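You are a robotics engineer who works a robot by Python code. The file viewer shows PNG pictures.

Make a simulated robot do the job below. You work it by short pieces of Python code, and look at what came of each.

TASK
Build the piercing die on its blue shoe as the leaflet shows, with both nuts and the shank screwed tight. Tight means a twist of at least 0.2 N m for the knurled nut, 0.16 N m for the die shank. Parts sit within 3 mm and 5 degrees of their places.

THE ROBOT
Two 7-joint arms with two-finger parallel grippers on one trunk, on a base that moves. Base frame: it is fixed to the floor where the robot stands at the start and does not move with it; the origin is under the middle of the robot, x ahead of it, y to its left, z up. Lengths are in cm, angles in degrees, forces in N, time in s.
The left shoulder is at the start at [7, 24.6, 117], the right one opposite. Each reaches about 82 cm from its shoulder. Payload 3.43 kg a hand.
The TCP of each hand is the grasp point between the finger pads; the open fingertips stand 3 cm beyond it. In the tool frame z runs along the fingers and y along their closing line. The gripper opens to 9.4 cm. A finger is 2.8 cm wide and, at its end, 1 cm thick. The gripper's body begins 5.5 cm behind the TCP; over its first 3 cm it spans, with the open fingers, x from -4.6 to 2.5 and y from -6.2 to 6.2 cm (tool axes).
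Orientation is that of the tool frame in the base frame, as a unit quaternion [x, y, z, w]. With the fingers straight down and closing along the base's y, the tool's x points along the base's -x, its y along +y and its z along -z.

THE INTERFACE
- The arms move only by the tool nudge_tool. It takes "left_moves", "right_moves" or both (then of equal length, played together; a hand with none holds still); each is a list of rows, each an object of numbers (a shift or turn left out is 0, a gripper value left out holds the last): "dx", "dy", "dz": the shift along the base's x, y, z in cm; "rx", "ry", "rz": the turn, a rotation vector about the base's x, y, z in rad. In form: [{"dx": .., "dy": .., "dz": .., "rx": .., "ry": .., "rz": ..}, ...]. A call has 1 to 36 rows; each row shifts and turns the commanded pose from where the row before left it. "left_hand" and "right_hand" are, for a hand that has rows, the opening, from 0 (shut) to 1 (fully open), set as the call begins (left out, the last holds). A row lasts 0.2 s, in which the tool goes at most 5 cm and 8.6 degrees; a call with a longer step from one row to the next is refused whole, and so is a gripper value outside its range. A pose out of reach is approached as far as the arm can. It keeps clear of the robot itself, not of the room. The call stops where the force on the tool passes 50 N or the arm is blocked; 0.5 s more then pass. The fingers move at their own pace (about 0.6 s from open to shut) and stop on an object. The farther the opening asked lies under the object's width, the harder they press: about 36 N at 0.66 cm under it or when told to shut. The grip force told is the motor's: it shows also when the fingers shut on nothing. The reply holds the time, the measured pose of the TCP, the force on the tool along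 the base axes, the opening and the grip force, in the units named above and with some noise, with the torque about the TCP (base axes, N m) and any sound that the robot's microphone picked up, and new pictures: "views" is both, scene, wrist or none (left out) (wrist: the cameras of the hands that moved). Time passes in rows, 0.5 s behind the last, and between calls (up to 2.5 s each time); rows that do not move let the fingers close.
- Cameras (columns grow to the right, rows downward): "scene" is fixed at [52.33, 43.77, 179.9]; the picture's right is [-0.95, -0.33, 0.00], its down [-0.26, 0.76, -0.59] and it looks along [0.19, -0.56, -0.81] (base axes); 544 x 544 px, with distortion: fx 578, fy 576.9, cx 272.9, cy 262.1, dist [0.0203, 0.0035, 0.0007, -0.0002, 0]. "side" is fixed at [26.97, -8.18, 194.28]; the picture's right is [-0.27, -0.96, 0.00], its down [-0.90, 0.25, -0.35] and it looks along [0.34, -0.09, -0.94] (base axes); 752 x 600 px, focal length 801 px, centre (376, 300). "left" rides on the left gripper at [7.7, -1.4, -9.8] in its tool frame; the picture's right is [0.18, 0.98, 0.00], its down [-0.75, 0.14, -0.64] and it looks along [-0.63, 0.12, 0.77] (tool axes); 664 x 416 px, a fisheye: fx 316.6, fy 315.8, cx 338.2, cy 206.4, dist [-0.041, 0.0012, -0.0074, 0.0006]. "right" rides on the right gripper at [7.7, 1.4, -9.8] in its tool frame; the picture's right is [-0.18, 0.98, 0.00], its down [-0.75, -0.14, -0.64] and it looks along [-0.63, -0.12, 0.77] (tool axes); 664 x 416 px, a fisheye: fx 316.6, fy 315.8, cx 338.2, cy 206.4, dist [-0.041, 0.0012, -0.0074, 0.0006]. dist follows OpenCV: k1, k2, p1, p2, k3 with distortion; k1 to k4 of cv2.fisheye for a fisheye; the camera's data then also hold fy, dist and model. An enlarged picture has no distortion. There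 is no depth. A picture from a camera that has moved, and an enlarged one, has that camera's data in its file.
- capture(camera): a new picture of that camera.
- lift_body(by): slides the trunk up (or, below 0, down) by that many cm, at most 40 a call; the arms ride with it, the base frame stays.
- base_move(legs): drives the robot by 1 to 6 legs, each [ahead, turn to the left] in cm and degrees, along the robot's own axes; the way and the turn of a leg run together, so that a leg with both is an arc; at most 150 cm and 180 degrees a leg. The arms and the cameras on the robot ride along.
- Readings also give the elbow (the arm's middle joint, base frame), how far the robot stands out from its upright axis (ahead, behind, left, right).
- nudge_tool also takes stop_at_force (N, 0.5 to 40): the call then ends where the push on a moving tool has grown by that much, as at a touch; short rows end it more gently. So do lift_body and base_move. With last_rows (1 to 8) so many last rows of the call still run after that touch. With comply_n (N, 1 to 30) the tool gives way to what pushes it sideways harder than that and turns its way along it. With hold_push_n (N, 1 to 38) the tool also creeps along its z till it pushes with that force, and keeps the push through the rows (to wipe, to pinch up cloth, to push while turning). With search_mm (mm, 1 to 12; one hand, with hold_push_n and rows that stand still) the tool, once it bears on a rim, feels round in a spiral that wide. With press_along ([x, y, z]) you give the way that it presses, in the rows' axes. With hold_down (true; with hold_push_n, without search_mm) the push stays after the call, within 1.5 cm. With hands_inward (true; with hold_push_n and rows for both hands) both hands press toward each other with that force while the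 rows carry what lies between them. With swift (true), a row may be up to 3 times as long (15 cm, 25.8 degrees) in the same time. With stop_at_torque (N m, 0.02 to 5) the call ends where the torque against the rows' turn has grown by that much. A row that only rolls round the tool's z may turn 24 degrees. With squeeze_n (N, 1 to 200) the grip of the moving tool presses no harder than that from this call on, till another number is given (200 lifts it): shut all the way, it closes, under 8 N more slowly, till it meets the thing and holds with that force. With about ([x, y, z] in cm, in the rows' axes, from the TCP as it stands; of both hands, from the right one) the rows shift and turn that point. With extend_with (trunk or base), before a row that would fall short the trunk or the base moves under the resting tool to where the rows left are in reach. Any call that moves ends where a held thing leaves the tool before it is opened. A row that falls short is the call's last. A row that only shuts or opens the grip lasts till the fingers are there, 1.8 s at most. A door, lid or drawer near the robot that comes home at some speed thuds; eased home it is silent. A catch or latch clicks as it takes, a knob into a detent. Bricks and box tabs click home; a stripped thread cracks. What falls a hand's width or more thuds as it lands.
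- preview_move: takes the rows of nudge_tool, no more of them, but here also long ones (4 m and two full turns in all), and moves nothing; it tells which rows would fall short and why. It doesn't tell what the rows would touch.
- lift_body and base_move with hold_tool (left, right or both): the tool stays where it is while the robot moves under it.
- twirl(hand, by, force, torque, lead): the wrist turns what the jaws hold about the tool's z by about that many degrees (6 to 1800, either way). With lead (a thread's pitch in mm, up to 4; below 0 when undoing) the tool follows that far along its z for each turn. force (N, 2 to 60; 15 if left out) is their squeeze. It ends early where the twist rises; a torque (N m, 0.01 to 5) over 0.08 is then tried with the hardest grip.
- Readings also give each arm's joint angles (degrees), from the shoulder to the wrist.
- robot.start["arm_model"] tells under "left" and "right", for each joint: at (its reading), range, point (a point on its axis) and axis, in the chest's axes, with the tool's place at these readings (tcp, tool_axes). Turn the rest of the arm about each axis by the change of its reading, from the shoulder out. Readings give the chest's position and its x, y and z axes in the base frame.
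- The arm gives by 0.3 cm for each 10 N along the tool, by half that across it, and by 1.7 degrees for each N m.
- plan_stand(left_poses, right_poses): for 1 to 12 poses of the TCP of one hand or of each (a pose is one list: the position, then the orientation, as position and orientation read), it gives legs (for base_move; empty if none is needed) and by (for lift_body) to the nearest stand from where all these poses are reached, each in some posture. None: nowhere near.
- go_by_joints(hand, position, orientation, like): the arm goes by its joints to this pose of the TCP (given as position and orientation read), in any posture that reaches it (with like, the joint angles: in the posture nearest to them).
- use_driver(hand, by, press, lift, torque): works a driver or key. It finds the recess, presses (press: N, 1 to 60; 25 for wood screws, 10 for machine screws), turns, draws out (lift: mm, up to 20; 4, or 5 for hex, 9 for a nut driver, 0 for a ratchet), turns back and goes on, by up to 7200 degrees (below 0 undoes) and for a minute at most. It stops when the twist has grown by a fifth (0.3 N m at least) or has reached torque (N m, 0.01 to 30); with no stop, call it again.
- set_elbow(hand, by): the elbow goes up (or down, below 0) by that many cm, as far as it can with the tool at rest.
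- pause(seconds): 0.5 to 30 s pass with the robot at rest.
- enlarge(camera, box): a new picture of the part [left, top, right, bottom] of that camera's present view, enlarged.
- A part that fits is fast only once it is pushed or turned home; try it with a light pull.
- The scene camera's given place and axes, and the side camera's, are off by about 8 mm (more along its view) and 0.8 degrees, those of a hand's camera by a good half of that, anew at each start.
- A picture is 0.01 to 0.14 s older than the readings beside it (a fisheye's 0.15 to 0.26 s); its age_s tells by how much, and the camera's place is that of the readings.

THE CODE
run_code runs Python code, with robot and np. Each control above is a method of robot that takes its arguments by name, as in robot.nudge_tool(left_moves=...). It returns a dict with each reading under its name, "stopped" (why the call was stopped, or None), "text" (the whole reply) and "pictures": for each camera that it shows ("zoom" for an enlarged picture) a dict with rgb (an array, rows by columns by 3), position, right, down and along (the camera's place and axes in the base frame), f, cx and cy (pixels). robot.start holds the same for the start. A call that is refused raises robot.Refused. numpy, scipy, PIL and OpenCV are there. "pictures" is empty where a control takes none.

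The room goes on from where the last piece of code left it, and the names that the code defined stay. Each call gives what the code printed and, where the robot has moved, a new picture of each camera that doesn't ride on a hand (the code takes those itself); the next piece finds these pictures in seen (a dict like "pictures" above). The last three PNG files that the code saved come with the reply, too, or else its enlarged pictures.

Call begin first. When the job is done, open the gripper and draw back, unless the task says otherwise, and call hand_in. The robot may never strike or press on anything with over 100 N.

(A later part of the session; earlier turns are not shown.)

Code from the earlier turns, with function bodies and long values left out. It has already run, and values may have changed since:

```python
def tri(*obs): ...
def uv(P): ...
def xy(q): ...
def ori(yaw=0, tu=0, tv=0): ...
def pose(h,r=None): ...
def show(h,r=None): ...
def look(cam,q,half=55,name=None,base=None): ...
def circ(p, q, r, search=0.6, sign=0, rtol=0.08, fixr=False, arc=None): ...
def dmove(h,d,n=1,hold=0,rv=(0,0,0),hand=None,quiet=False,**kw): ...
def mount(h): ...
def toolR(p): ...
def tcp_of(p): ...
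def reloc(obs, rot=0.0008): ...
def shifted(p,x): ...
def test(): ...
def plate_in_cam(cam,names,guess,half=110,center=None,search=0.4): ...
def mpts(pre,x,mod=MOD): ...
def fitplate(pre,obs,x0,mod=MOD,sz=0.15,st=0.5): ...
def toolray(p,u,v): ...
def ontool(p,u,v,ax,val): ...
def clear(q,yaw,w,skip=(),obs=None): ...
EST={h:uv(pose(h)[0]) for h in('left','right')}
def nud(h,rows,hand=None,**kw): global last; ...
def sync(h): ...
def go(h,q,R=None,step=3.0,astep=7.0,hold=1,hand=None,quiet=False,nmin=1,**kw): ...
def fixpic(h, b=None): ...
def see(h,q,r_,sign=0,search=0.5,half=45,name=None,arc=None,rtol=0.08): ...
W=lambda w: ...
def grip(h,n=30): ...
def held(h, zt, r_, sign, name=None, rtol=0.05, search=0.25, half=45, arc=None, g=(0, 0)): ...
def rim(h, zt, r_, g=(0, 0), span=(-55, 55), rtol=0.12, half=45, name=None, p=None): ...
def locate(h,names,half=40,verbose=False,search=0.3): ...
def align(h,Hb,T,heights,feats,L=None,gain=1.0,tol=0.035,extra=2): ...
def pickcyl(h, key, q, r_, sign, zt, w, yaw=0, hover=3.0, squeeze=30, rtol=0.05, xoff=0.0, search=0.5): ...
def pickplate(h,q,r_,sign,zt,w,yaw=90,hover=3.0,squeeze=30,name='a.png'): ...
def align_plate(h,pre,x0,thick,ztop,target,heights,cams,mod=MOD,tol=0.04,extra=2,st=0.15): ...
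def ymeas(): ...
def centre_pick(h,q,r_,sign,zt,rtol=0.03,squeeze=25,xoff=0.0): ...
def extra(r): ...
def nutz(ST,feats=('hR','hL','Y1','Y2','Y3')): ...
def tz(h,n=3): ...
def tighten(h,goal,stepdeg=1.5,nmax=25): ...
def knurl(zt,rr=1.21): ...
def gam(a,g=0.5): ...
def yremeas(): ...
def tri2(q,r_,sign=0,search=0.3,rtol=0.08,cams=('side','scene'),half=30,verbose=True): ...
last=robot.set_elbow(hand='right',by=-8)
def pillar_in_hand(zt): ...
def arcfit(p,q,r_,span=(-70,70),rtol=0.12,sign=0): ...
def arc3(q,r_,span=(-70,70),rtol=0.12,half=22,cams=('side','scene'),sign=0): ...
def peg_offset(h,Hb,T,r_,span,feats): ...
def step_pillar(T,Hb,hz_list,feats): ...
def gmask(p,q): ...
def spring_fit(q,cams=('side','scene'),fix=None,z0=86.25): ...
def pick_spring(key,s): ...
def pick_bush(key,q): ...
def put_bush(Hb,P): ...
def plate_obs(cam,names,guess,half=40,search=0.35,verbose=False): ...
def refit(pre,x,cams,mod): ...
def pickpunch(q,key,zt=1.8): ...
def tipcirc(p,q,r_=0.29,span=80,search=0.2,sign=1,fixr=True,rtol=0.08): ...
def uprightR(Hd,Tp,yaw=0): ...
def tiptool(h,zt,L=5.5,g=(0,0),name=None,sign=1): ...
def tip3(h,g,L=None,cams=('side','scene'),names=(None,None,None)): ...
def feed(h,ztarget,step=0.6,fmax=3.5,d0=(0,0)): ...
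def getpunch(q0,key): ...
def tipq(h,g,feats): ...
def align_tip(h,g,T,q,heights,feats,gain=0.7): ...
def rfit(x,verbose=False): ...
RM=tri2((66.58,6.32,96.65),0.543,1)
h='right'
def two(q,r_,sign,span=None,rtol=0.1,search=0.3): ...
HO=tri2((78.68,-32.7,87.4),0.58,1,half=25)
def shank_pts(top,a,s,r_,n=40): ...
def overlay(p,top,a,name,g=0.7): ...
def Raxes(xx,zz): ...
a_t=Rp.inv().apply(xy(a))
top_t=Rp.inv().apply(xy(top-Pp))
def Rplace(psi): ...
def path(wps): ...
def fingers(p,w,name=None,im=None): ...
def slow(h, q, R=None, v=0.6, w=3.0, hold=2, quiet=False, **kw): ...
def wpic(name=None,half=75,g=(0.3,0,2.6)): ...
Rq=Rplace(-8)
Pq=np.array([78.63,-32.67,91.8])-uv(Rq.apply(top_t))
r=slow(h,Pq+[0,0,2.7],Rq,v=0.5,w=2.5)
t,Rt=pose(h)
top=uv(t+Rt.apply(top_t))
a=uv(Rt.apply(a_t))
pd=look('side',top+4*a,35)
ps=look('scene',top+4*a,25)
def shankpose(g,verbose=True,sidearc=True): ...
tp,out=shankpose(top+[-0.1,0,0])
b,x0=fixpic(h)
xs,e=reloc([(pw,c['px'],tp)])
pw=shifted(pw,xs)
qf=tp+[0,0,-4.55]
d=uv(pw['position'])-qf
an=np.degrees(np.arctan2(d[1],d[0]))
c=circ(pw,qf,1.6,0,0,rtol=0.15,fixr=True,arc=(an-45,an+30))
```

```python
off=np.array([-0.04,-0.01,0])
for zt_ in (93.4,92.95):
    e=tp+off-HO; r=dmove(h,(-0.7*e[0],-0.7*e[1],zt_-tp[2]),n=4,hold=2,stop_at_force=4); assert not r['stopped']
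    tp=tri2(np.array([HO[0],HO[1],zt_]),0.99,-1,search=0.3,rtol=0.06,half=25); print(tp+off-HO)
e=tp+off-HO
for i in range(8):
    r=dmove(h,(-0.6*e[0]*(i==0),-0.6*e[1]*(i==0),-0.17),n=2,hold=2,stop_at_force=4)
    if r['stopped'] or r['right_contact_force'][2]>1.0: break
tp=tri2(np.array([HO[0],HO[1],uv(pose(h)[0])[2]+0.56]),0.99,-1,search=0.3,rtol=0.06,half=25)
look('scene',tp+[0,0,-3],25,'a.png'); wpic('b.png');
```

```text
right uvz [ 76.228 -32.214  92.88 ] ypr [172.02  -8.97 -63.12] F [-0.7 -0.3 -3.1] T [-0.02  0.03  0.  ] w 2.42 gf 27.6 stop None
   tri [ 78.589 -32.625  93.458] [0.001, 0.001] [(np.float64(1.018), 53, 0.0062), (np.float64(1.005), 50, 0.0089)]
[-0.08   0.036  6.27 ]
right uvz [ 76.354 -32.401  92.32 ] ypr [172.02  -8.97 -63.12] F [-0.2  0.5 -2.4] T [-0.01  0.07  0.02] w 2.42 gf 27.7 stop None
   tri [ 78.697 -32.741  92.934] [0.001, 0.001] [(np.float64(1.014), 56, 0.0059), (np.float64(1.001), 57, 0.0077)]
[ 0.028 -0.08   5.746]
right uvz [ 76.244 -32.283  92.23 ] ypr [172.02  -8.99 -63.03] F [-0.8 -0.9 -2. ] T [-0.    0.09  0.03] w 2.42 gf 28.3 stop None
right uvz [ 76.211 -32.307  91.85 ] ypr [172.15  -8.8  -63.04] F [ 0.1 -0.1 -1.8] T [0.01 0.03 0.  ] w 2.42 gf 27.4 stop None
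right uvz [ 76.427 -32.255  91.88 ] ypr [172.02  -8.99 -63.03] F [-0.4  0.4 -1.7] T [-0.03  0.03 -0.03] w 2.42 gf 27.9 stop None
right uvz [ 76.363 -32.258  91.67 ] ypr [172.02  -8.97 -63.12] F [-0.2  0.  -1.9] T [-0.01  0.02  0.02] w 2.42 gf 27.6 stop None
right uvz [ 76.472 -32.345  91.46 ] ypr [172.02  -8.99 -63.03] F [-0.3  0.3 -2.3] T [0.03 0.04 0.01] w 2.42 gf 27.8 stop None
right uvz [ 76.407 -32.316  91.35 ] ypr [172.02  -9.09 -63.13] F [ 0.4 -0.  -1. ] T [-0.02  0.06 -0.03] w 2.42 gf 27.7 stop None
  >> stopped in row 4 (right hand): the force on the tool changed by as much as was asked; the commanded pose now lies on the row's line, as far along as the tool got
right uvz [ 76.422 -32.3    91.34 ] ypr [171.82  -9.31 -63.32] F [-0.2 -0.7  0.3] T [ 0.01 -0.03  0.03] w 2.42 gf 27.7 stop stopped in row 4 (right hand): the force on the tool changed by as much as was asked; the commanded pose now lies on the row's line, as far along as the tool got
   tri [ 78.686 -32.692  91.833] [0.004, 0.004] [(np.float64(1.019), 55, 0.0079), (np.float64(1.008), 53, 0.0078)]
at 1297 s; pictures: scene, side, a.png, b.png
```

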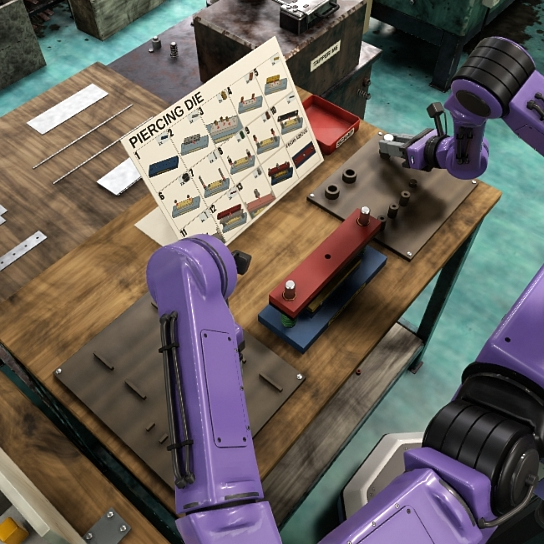

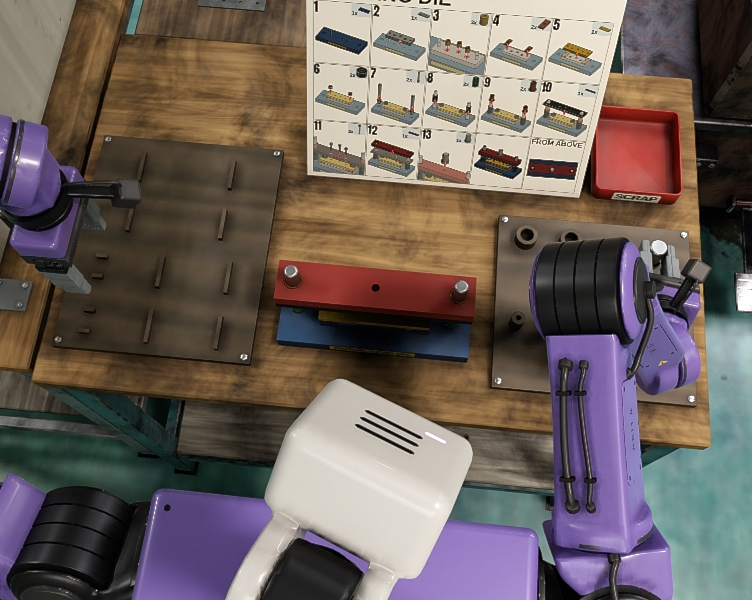

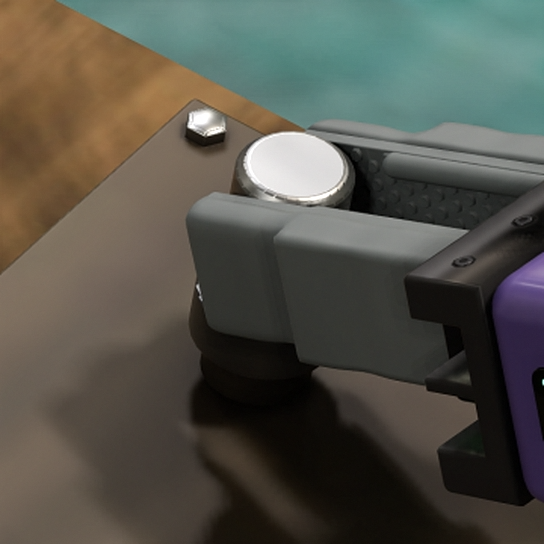

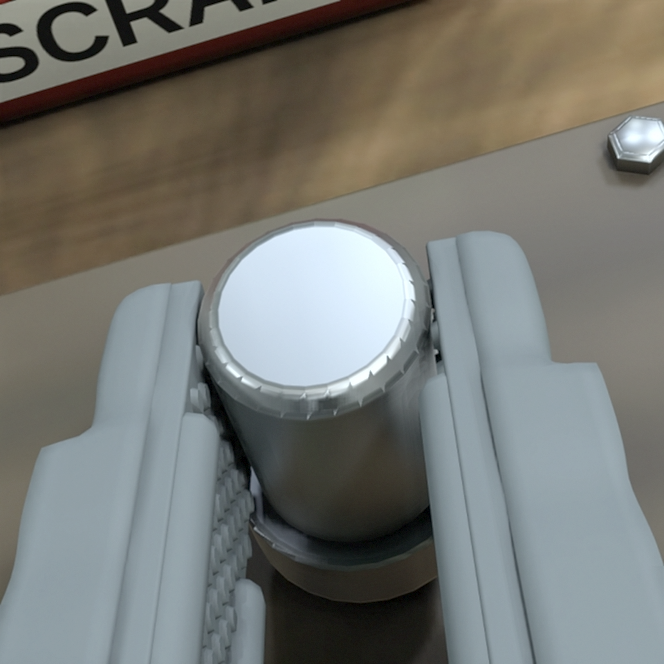

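```python
nud(h,[{}]*4,hand=W(4.2)); show(h); sync(h)
zz=uv(pose(h)[1].apply([0,0,1]))
r=go(h,EST[h]-2.5*zz+[0,0,2.0],step=0.8,stop_at_force=5)
r=go(h,EST[h]+[0,0,8],step=2)
print(last['right_joint angles'],uv(last['right_elbow']))
wps=[((75,-32,104),ori(175)),((75,-32,104),ori(90)),((78.6,-32.7,102),ori(0))]
print(robot.preview_move(right_moves=path(wps))['text'][:500])
ST=tri2(np.array([78.66,-32.68,91.8]),0.99,-1,search=0.3,rtol=0.06,half=25)
```

```text
right uvz [ 76.441 -32.292  91.33 ] ypr [171.82  -9.18 -63.41] F [-0.3 -0.   0.3] T [ 0.01 -0.01 -0.04] w 4.19 gf 0.0 stop None
right uvz [ 74.235 -32.108  94.4  ] ypr [171.82  -9.18 -63.41] F [ 0.3 -0.3 -0.4] T [ 0.01  0.01 -0.03] w 4.19 gf 0.1 stop None
right uvz [ 74.363 -31.94  102.41 ] ypr [171.82  -9.18 -63.41] F [ 1.   0.3 -0.4] T [ 0.02  0.02 -0.01] w 4.19 gf 0.1 stop None
[143.3, -16.2, -27.3, 132.1, -38.7, 61.6, -159.4] [ 48.01  -12.226 137.77 ]
every row is in reach
   tri [ 78.662 -32.988  91.54 ] [0.042, 0.042] [(np.float64(0.999), 36, 0.0161), (np.float64(1.014), 41, 0.0107)]
at 1302 s; pictures: scene, side, 2922_zoom.png, 2924_zoom.png
```

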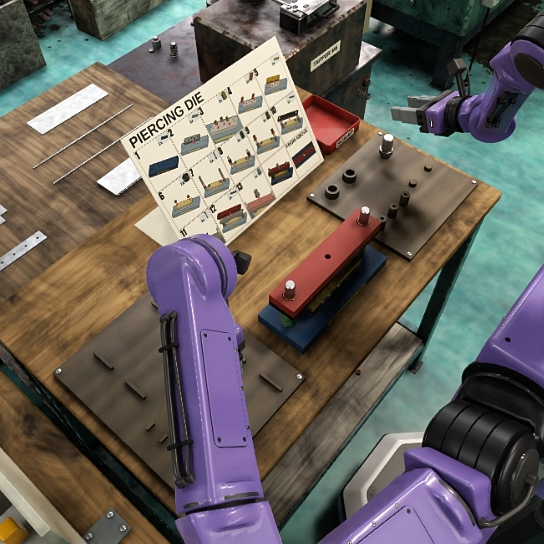

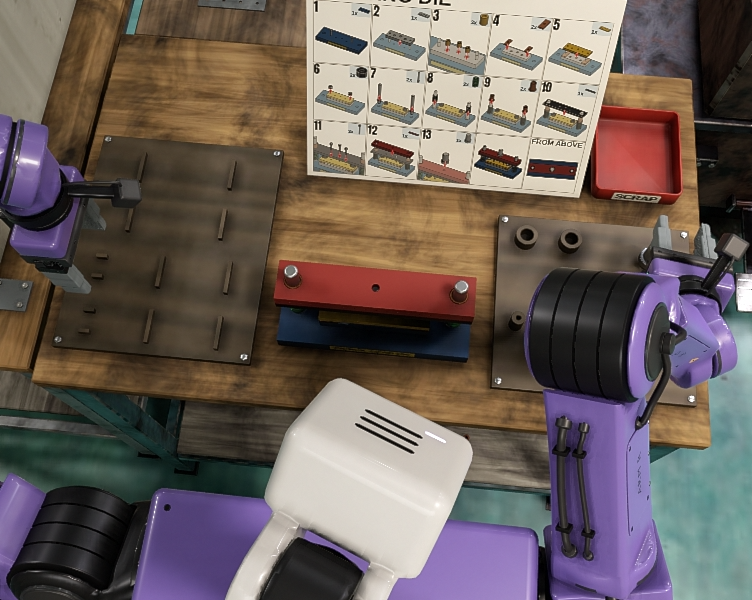

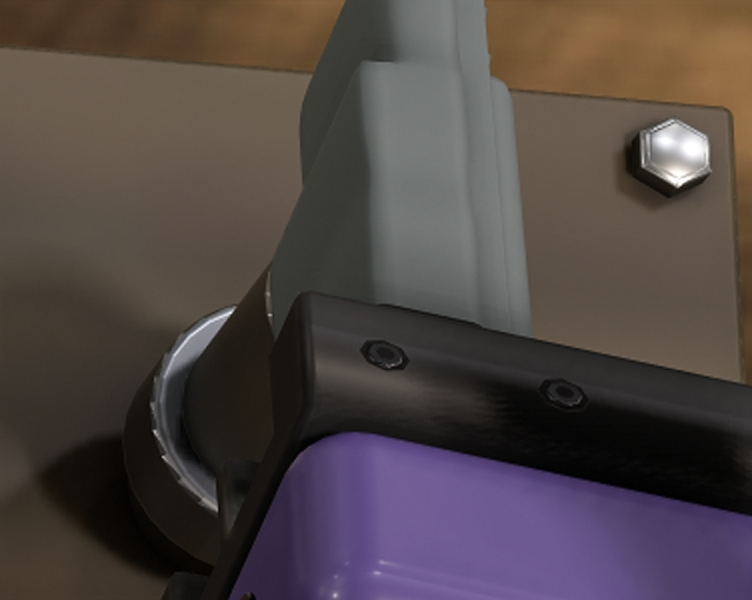

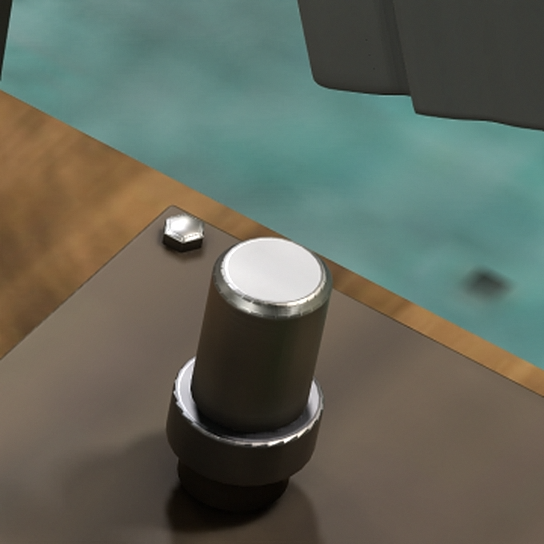

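```python
for q_,R_ in wps:
    r=go(h,q_,R_,step=2,astep=5,stop_at_force=None) if False else go(h,q_,R_,step=2,astep=5)
    print(last['right_joint angles'],uv(last['right_elbow'])); assert not r['stopped']
ST=tri2(np.array([78.66,-32.68,91.8]),0.99,-1,search=0.3,rtol=0.06,half=25)
```

```text
right uvz [ 74.986 -32.053 104.07 ] ypr [175.07   0.36  -0.06] F [-0.3  1.1  0.1] T [ 0.   -0.01 -0.05] w 4.19 gf 0.0 stop None
[148.1, 37.0, 11.6, 90.7, -20.1, -76.5, -143.4] [ 43.931 -35.914 135.12 ]
right uvz [ 74.946 -32.089 104.08 ] ypr [90.42  0.16  0.03] F [-0.5 -0.2 -0.1] T [ 0.    0.   -0.02] w 4.19 gf 0.1 stop None
[149.3, 18.6, -5.1, 90.8, 2.7, -67.0, -78.0] [ 45.578 -28.41  138.62 ]
right uvz [ 78.569 -32.69  101.92 ] ypr [-0.12  0.    0.  ] F [ 0.4 -0.2 -1. ] T [-0.    0.01  0.  ] w 4.19 gf 0.0 stop None
[137.6, 4.1, -18.2, 80.5, 29.8, -68.5, -3.6] [ 51.06 -21.94 135.92]
   tri [ 78.685 -32.705  91.836] [0.004, 0.004] [(np.float64(1.016), 55, 0.006), (np.float64(1.006), 56, 0.0083)]
at 1314 s; pictures: scene, side, 2930_zoom.png, 2932_zoom.png
```

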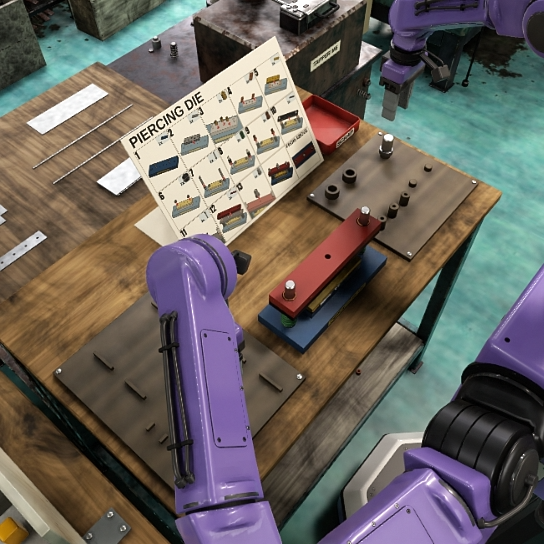

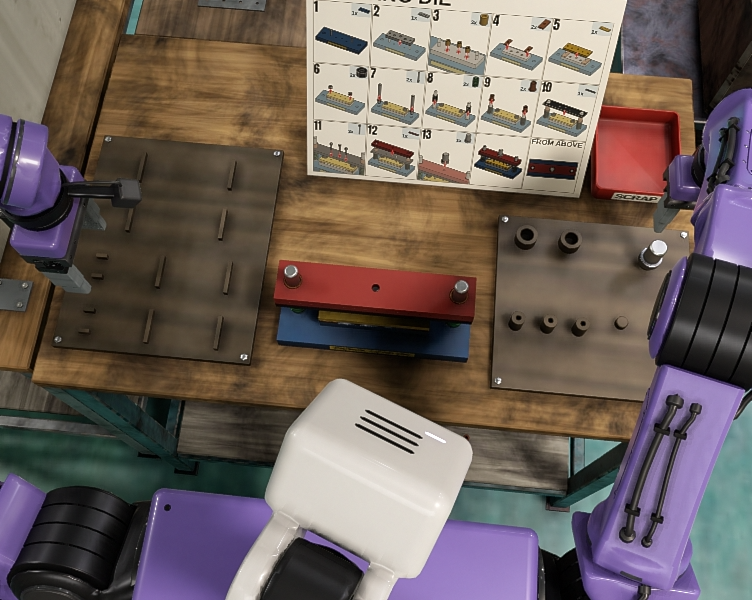

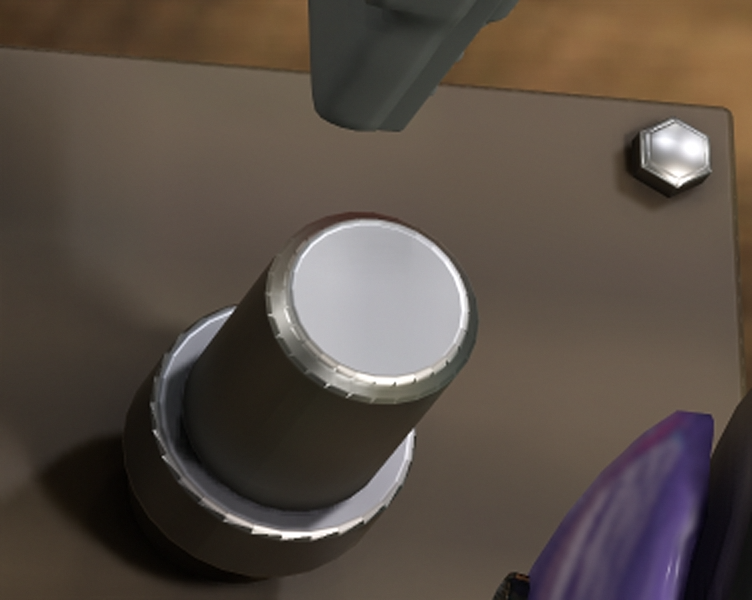

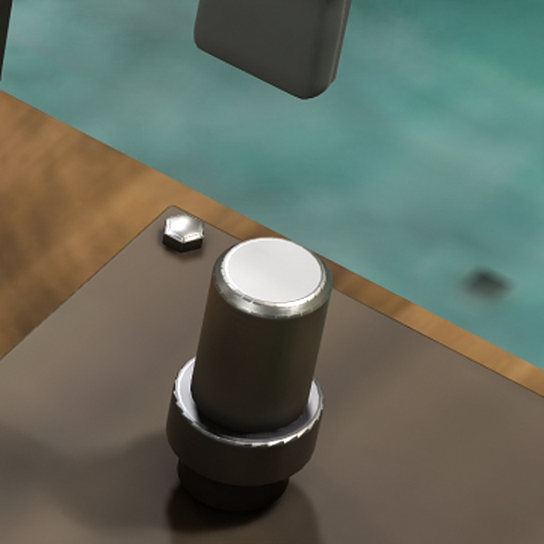

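```python
go(h,(76,-32.7,110),ori(0),quiet=True)
r=robot.go_by_joints(hand=h,position=[float(k) for k in xy(np.array([76,-32.7,109.]))],orientation=[float(k) for k in ori(0).as_quat()],like=[128,51.2,43.0,81.0,-39.7,-92,44.1])
last=r; extra(r); sync(h); show(h); print(last['right_joint angles'],uv(last['right_elbow']))
```

```text
right uvz [ 76.048 -32.606 109.05 ] ypr [-0.12 -0.23 -0.04] F [-0.3  0.5 -0.4] T [ 0.02 -0.02  0.  ] w 4.19 gf 0.2 stop None
[140.2, 50.8, 36.4, 84.6, -29.1, -100.4, 48.4] [ 43.481 -40.036 130.45 ]
at 1317 s; pictures: scene, side
```

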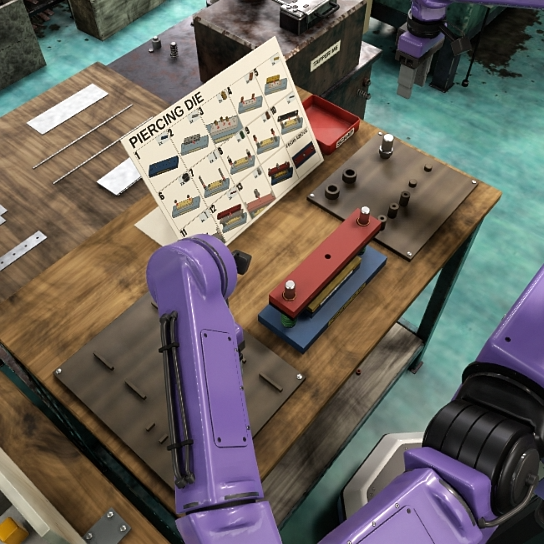

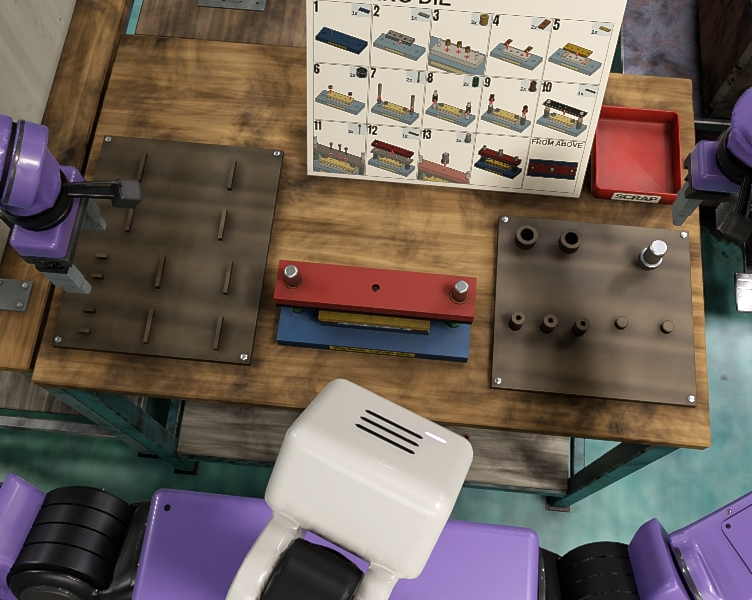

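```python
zt=0.15
r=go(h,ST+[0,0,zt+3.5],ori(0),hand=W(3.8),step=2,hold=2,stop_at_force=6); assert not r['stopped']
for dz in (1.2,0.4,0.0):
    c=see(h,ST,0.99,-1,0.3,rtol=0.06,half=55); d=c['rel']+[0,0,zt+dz]
    r=dmove(h,d*[0.7,0.7,1],n=int(np.ceil(np.linalg.norm(d)/0.5)),hold=2,stop_at_force=4,quiet=True); assert not r['stopped']
c=see(h,ST,0.99,-1,0.3,rtol=0.06,half=55); zt=c['tool'][2]; assert abs(c['tool'][0])<0.15 and abs(c['tool'][1])<0.2
grip(h,30)
def shk(): return held(h,zt,0.99,-1,half=55,rtol=0.06)
Hs=shk()
r=slow(h,EST[h]+[0,0,1.5],v=0.25); Hs=shk()
r=slow(h,(EST[h][0],EST[h][1],95.5),v=0.4); Hs=shk()
```

```text
right uvz [ 78.632 -32.826  95.26 ] ypr [-0.12  0.36 -0.05] F [ 0.7  0.4 -1.1] T [-0.01  0.03  0.  ] w 3.8 gf 0.0 stop None
   seen [ 78.699 -32.681  91.836] r 1.013 n 64 res 0.0081 rel [ 0.037  0.166 -3.531] tool [-0.035  0.14   3.533]
   seen [ 78.63  -32.611  91.836] r 0.984 n 67 res 0.0032 rel [-0.017  0.022 -1.362] tool [0.017 0.013 1.362]
   seen [ 78.688 -32.725  91.836] r 0.99 n 69 res 0.003 rel [-0.008 -0.117 -0.531] tool [ 0.007 -0.12   0.53 ]
   seen [ 78.766 -32.714  91.836] r 0.991 n 72 res 0.0037 rel [ 0.125 -0.061 -0.185] tool [-0.125 -0.062  0.184]
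right uvz [ 78.571 -32.668  92.11 ] ypr [0.33 0.32 0.18] F [-0.4  0.3  0.2] T [-0.01  0.01 -0.01] w 2.46 gf 29.3 stop None
   held [-0.095 -0.033  0.184] r 0.989 n 58 res 0.0024
right uvz [ 78.711 -32.753  93.48 ] ypr [0.22 0.45 0.09] F [-0.1 -0.1 -1.7] T [-0.01  0.03 -0.02] w 2.46 gf 29.2 stop None
   held [-0.095 -0.033  0.184] r 0.989 n 59 res 0.0028
right uvz [ 78.635 -32.943  95.39 ] ypr [0.22 0.45 0.09] F [ 0.4 -0.7 -1.4] T [-0.01  0.01  0.02] w 2.46 gf 28.8 stop None
   held [-0.112 -0.065  0.184] r 1.018 n 54 res 0.0065
at 1332 s; pictures: scene, side, 2951_zoom.png, 2954_zoom.png, 2957_zoom.png
```

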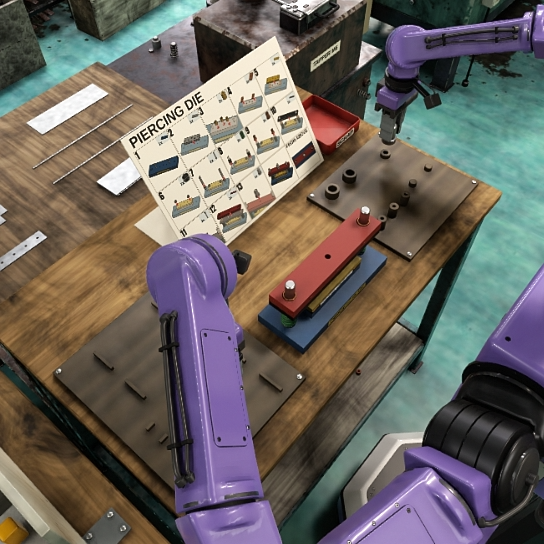

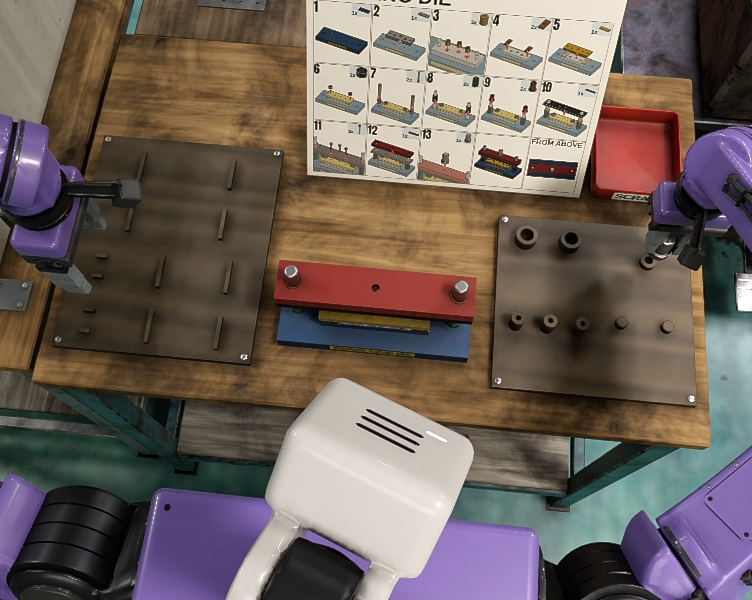

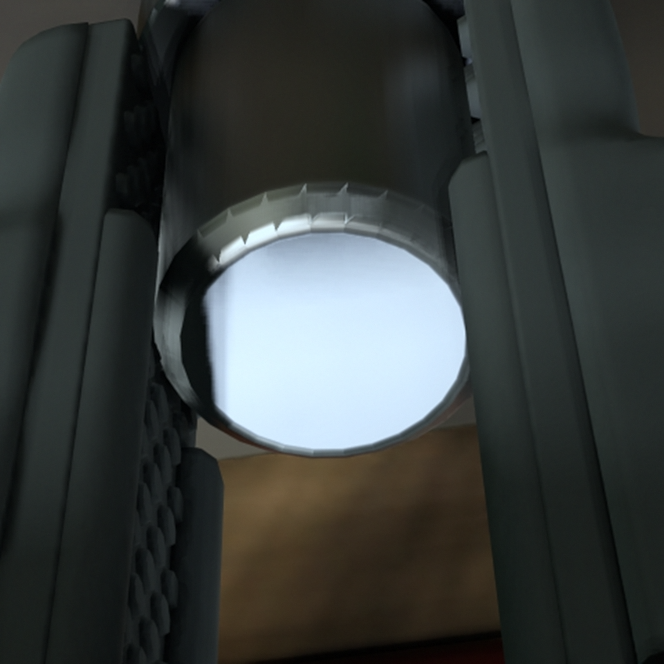

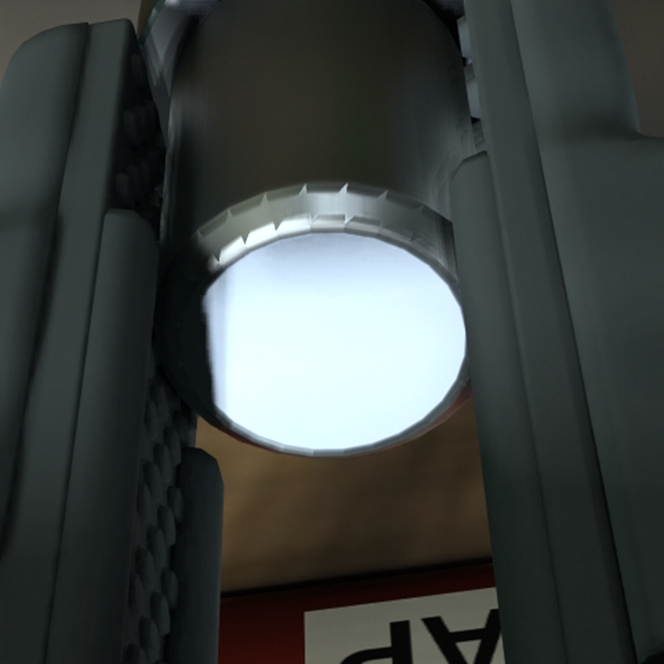

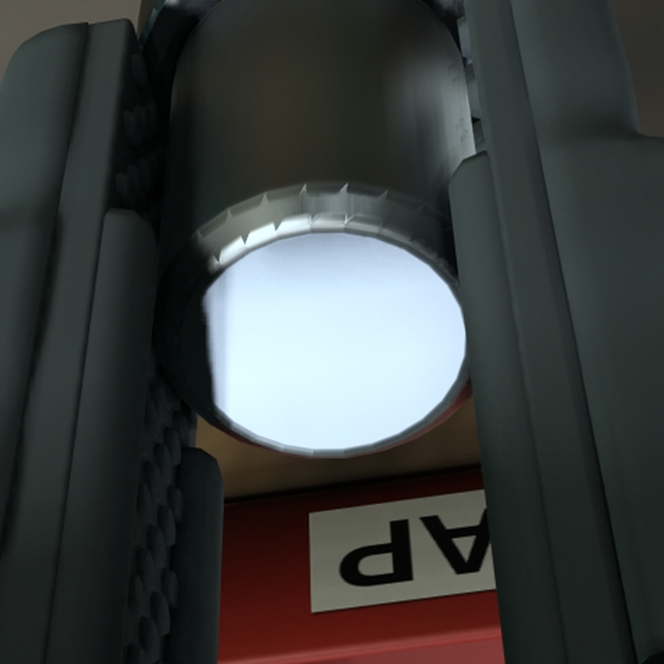

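```python
for q_ in [(75.2,-26,95.5),(75.2,-10,95.5),(75.2,6.3,95.5),(74.5,6.3,103.8)]:
    r=slow(h,q_,ori(0),v=0.6); assert not r['stopped']; Hs=shk(); assert abs(Hs[0]+0.1)<0.1
print(last['right_joint angles'],uv(last['right_elbow']))
```

```text
right uvz [ 75.149 -25.919  95.53 ] ypr [-0.   -0.27  0.18] F [ 0.7 -0.2 -2.1] T [-0.01 -0.   -0.02] w 2.46 gf 29.1 stop None
   held [-0.078 -0.068  0.184] r 1.016 n 54 res 0.0072
right uvz [ 75.11  -10.113  95.46 ] ypr [-0.23 -0.27  0.18] F [ 0.6  0.1 -1.6] T [-0.01  0.04 -0.03] w 2.46 gf 28.8 stop None
   held [-0.089 -0.034  0.184] r 0.988 n 55 res 0.0031
right uvz [75.189  6.221 95.6  ] ypr [-0.   -0.27  0.18] F [ 0.7  0.3 -2.1] T [-0.01 -0.04  0.02] w 2.46 gf 28.8 stop None
   held [-0.089 -0.037  0.184] r 0.989 n 51 res 0.0031
right uvz [ 74.423   6.203 103.86 ] ypr [-0.12 -0.38  0.16] F [ 0.7 -0.2 -2.7] T [0.02 0.03 0.  ] w 2.46 gf 28.7 stop None
   held [-0.087 -0.034  0.184] r 0.985 n 54 res 0.002
[124.4, 4.5, 53.9, 78.4, -22.7, -84.5, 79.1] [ 53.967 -18.625 131.89 ]
at 1353 s; pictures: scene, side, 2964_zoom.png, 2967_zoom.png, 2970_zoom.png
```

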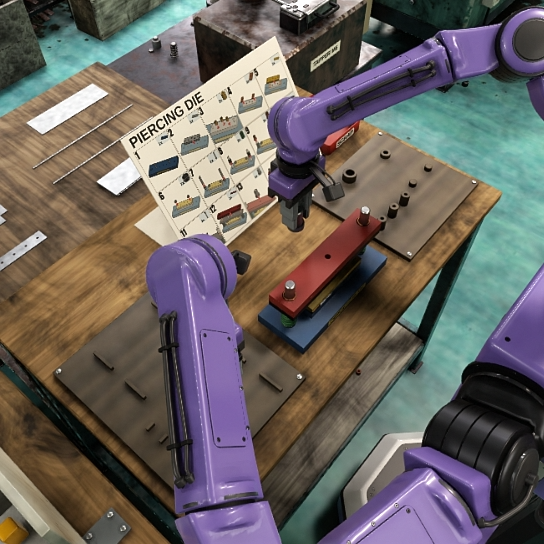

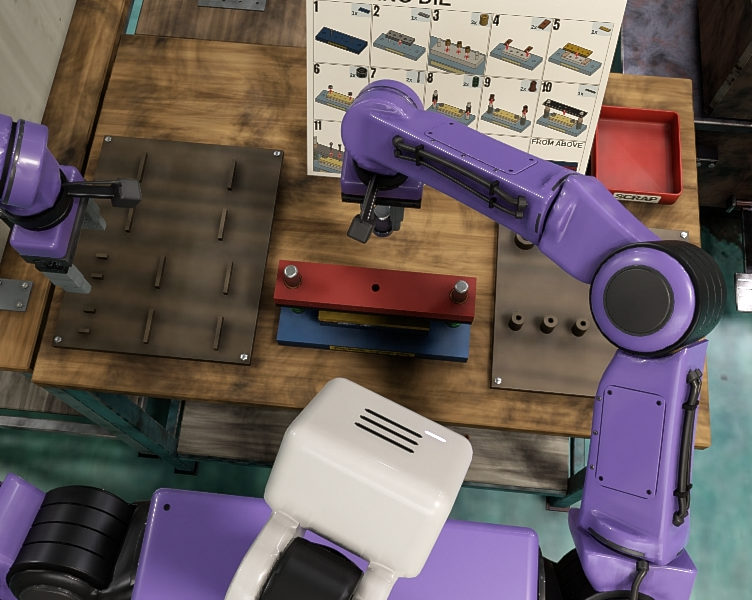

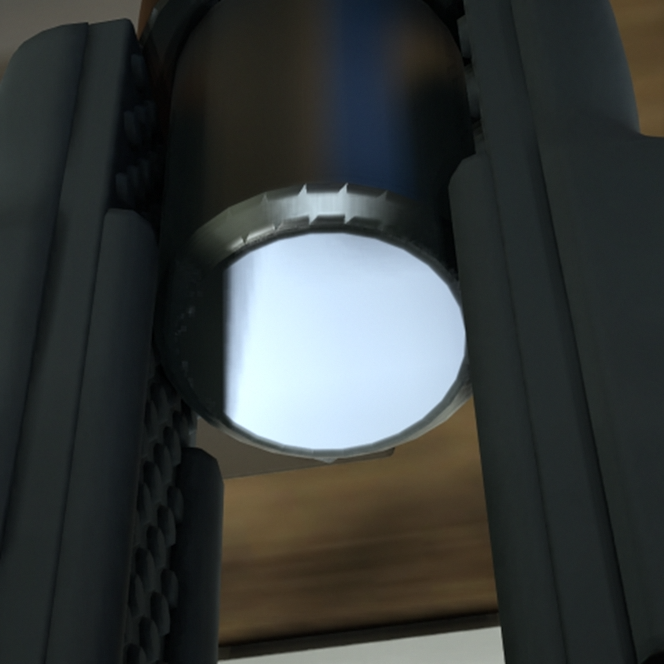

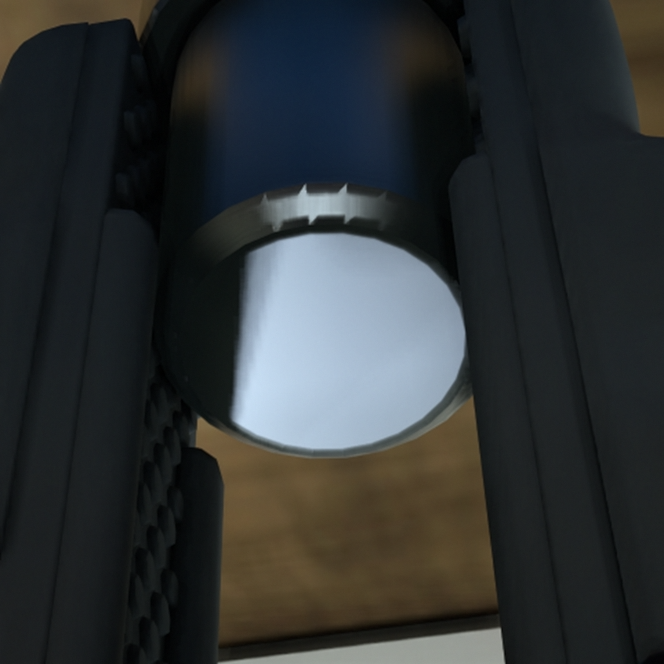

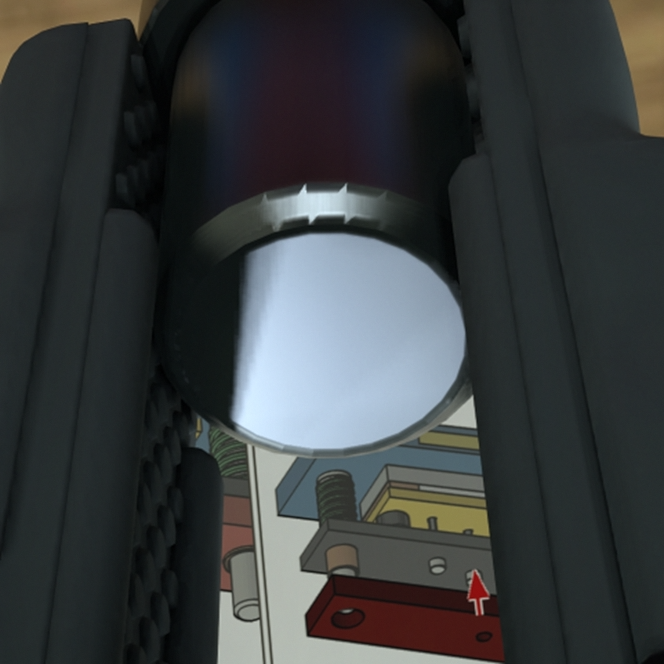

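```python
RM=tri2(RM,0.543,1); T=RM
r=slow(h,(T[0]-0.09,T[1]+0.035,103.6),ori(0),v=0.5); assert not r['stopped']; Hs=shk()
print(last['right_joint angles'],uv(last['right_elbow']))
def flange(g=(-0.09,-0.035,4.73),names=(None,None,None),verbose=True):
    b,x0=fixpic(h); t,Rt=tcp_of(shifted(b,x0)); q=uv(t+Rt.apply(g))
    Ps=[shifted(look(h,q,55,None,b),x0),look('side',q,25),look('scene',q,20)]
    for it in range(2):
        cs=[tipcirc(p,q,1.6,span=sp,search=0.2 if it==0 else 0.05,sign=0,rtol=0.08) for p,sp in zip(Ps,(55,60,70))]
        if verbose and it: print([(c['q'],c['n'],round(c['res'],4)) if c else None for c in cs])
        X,e=tri(*[(p,*c['px']) for p,c in list(zip(Ps,cs))[1:] if c]); q=uv(X)
    tl=ontool(Ps[0],*cs[0]['px'],2,g[2])
    print('  flange-T',q-T,e,'tool(fixed cams)',Rt.inv().apply(X-t),'tool(wrist)',tl)
    for p,n in zip(Ps,names):
        if n: overlay(p,q+[0,0,4.55],[0,0,-1],n)
    return q
qf=flange(names=('a.png','b.png','c.png'))
```

```text
tri [66.625  6.316 96.637] [0.002, 0.002] [(np.float64(0.542), 72, 0.0039), (np.float64(0.544), 72, 0.0062)]
right uvz [ 66.444   6.09  103.7  ] ypr [ 0.11 -0.07 -0.25] F [ 0.3  0.4 -1.2] T [-0.01 -0.03  0.  ] w 2.46 gf 28.4 stop None
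   held [-0.088 -0.036  0.184] r 0.988 n 53 res 0.0025
[132.4, 9.6, 55.2, 98.9, -26.7, -76.2, 87.2] [ 51.682 -21.581 135.17 ]
[(array([66.533,  6.088, 99.   ]), 72, 0.0045), (array([66.486,  6.1  , 99.   ]), 61, 0.0079), (array([66.458,  6.102, 99.   ]), 71, 0.0101)]
  flange-T [-0.154 -0.217  2.364] [0.013, 0.013] tool(fixed cams) [ 0.02  -0.027  4.633] tool(wrist) [-0.094 -0.046  4.73 ]
at 1358 s; pictures: scene, side, a.png, b.png, c.png
```

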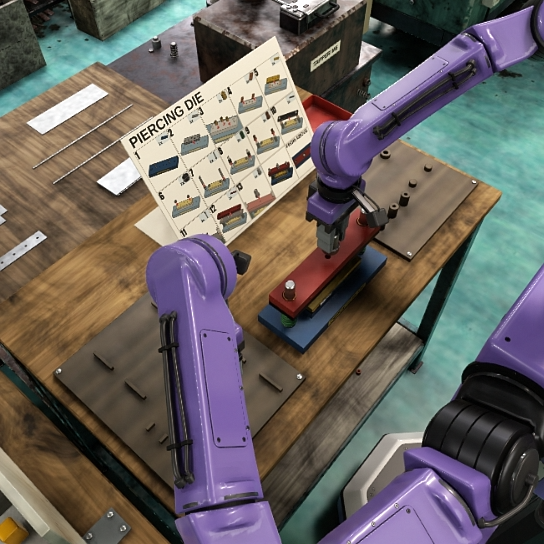

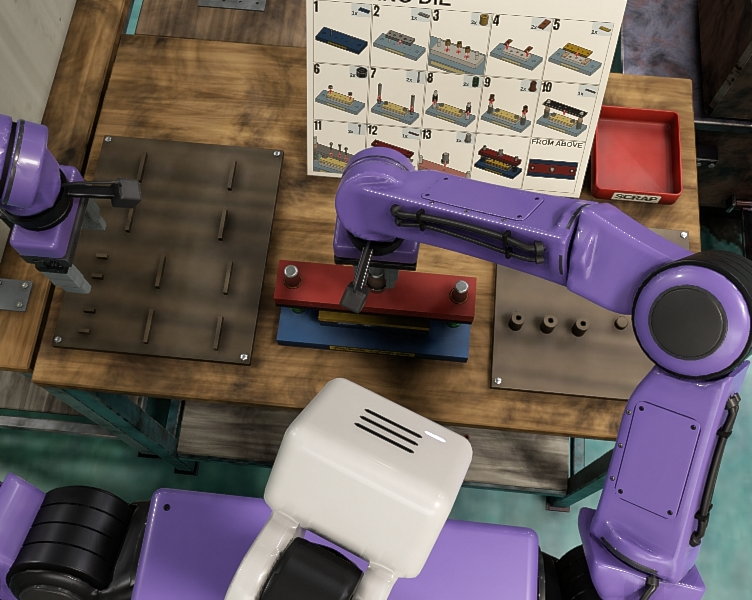

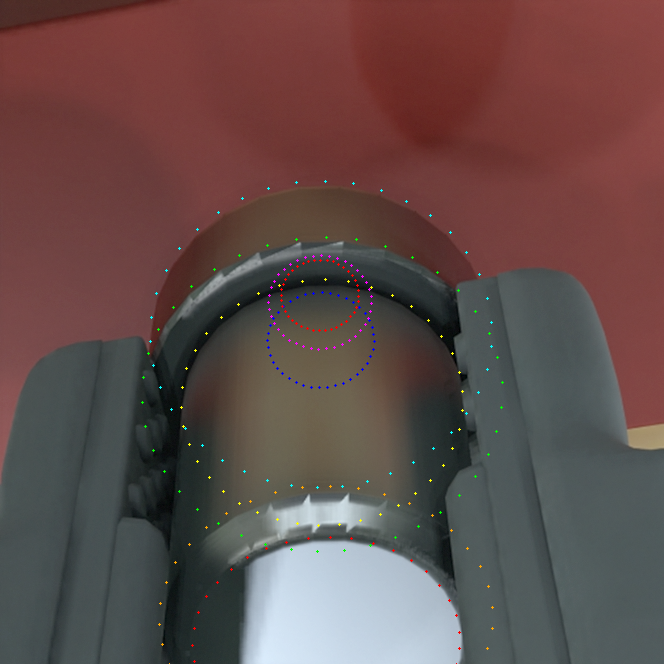

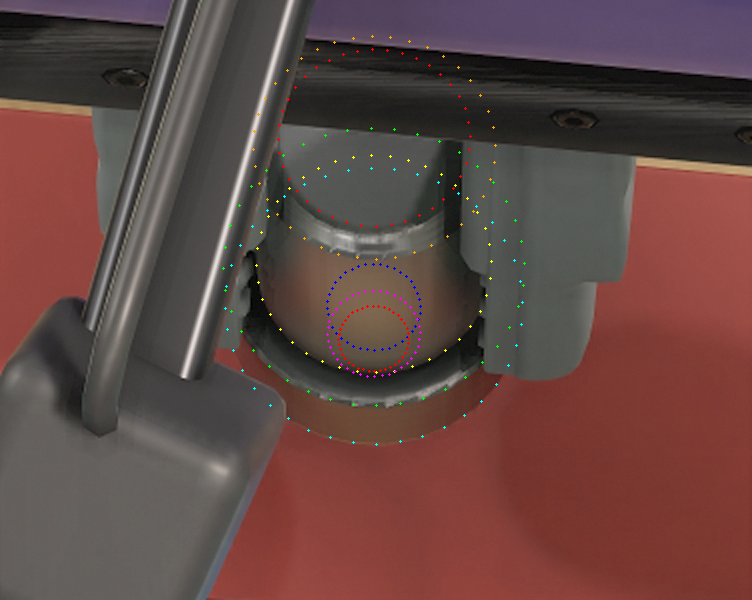

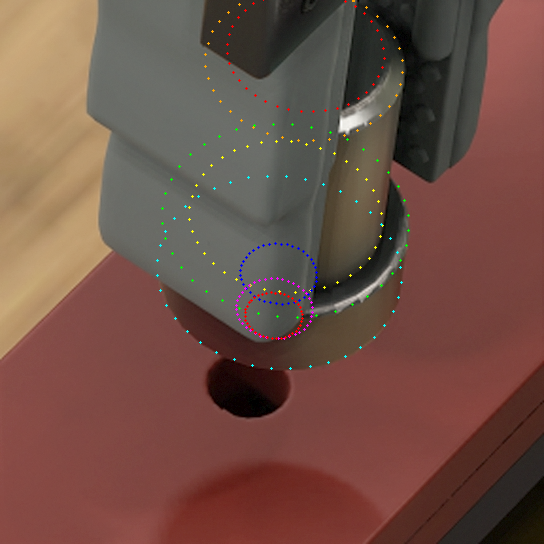

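```python
for hz,gn in ((1.9,0.85),(1.55,0.6),(1.3,0.6)):
    e=qf-T; r=dmove(h,(-gn*e[0],-gn*e[1],hz-e[2]),n=3,hold=2,stop_at_force=4); assert not r['stopped']
    qf=flange(names=('a.png','b.png','c.png'))
```

```text
right uvz [ 66.723   6.284 103.2  ] ypr [ 0.11 -0.07 -0.25] F [ 0.8  0.4 -1.9] T [-0.   -0.02 -0.03] w 2.46 gf 28.6 stop None
[(array([66.717,  6.267, 98.554]), 72, 0.0093), (array([66.644,  6.329, 98.554]), 61, 0.0089), (array([66.626,  6.326, 98.554]), 71, 0.0118)]
  flange-T [0.007 0.012 1.923] [0.008, 0.008] tool(fixed cams) [0.07  0.039 4.599] tool(wrist) [-0.083 -0.032  4.73 ]
right uvz [ 66.624   6.428 102.76 ] ypr [ 0.11 -0.07 -0.25] F [ 0.3  0.1 -2. ] T [-0.02 -0.04  0.03] w 2.46 gf 29.0 stop None
[(array([66.646,  6.344, 98.194]), 72, 0.005), (array([66.624,  6.333, 98.194]), 62, 0.0074), (array([66.627,  6.328, 98.194]), 72, 0.0113)]
  flange-T [-0.003  0.016  1.564] [0.002, 0.002] tool(fixed cams) [ 0.025 -0.031  4.565] tool(wrist) [-0.084 -0.032  4.73 ]
right uvz [ 66.731   6.373 102.35 ] ypr [ 0.11 -0.07 -0.25] F [-0.5  0.1 -1.5] T [-0.02  0.02  0.  ] w 2.46 gf 28.5 stop None
[(array([66.652,  6.325, 97.899]), 63, 0.0062), (array([66.632,  6.32 , 97.899]), 63, 0.0049), (array([66.626,  6.313, 97.899]), 71, 0.0074)]
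  flange-T [-0.001  0.003  1.273] [0.003, 0.003] tool(fixed cams) [ 0.062 -0.025  4.497] tool(wrist) [-0.088 -0.037  4.73 ]
at 1361 s; pictures: scene, side, a.png, b.png, c.png
```

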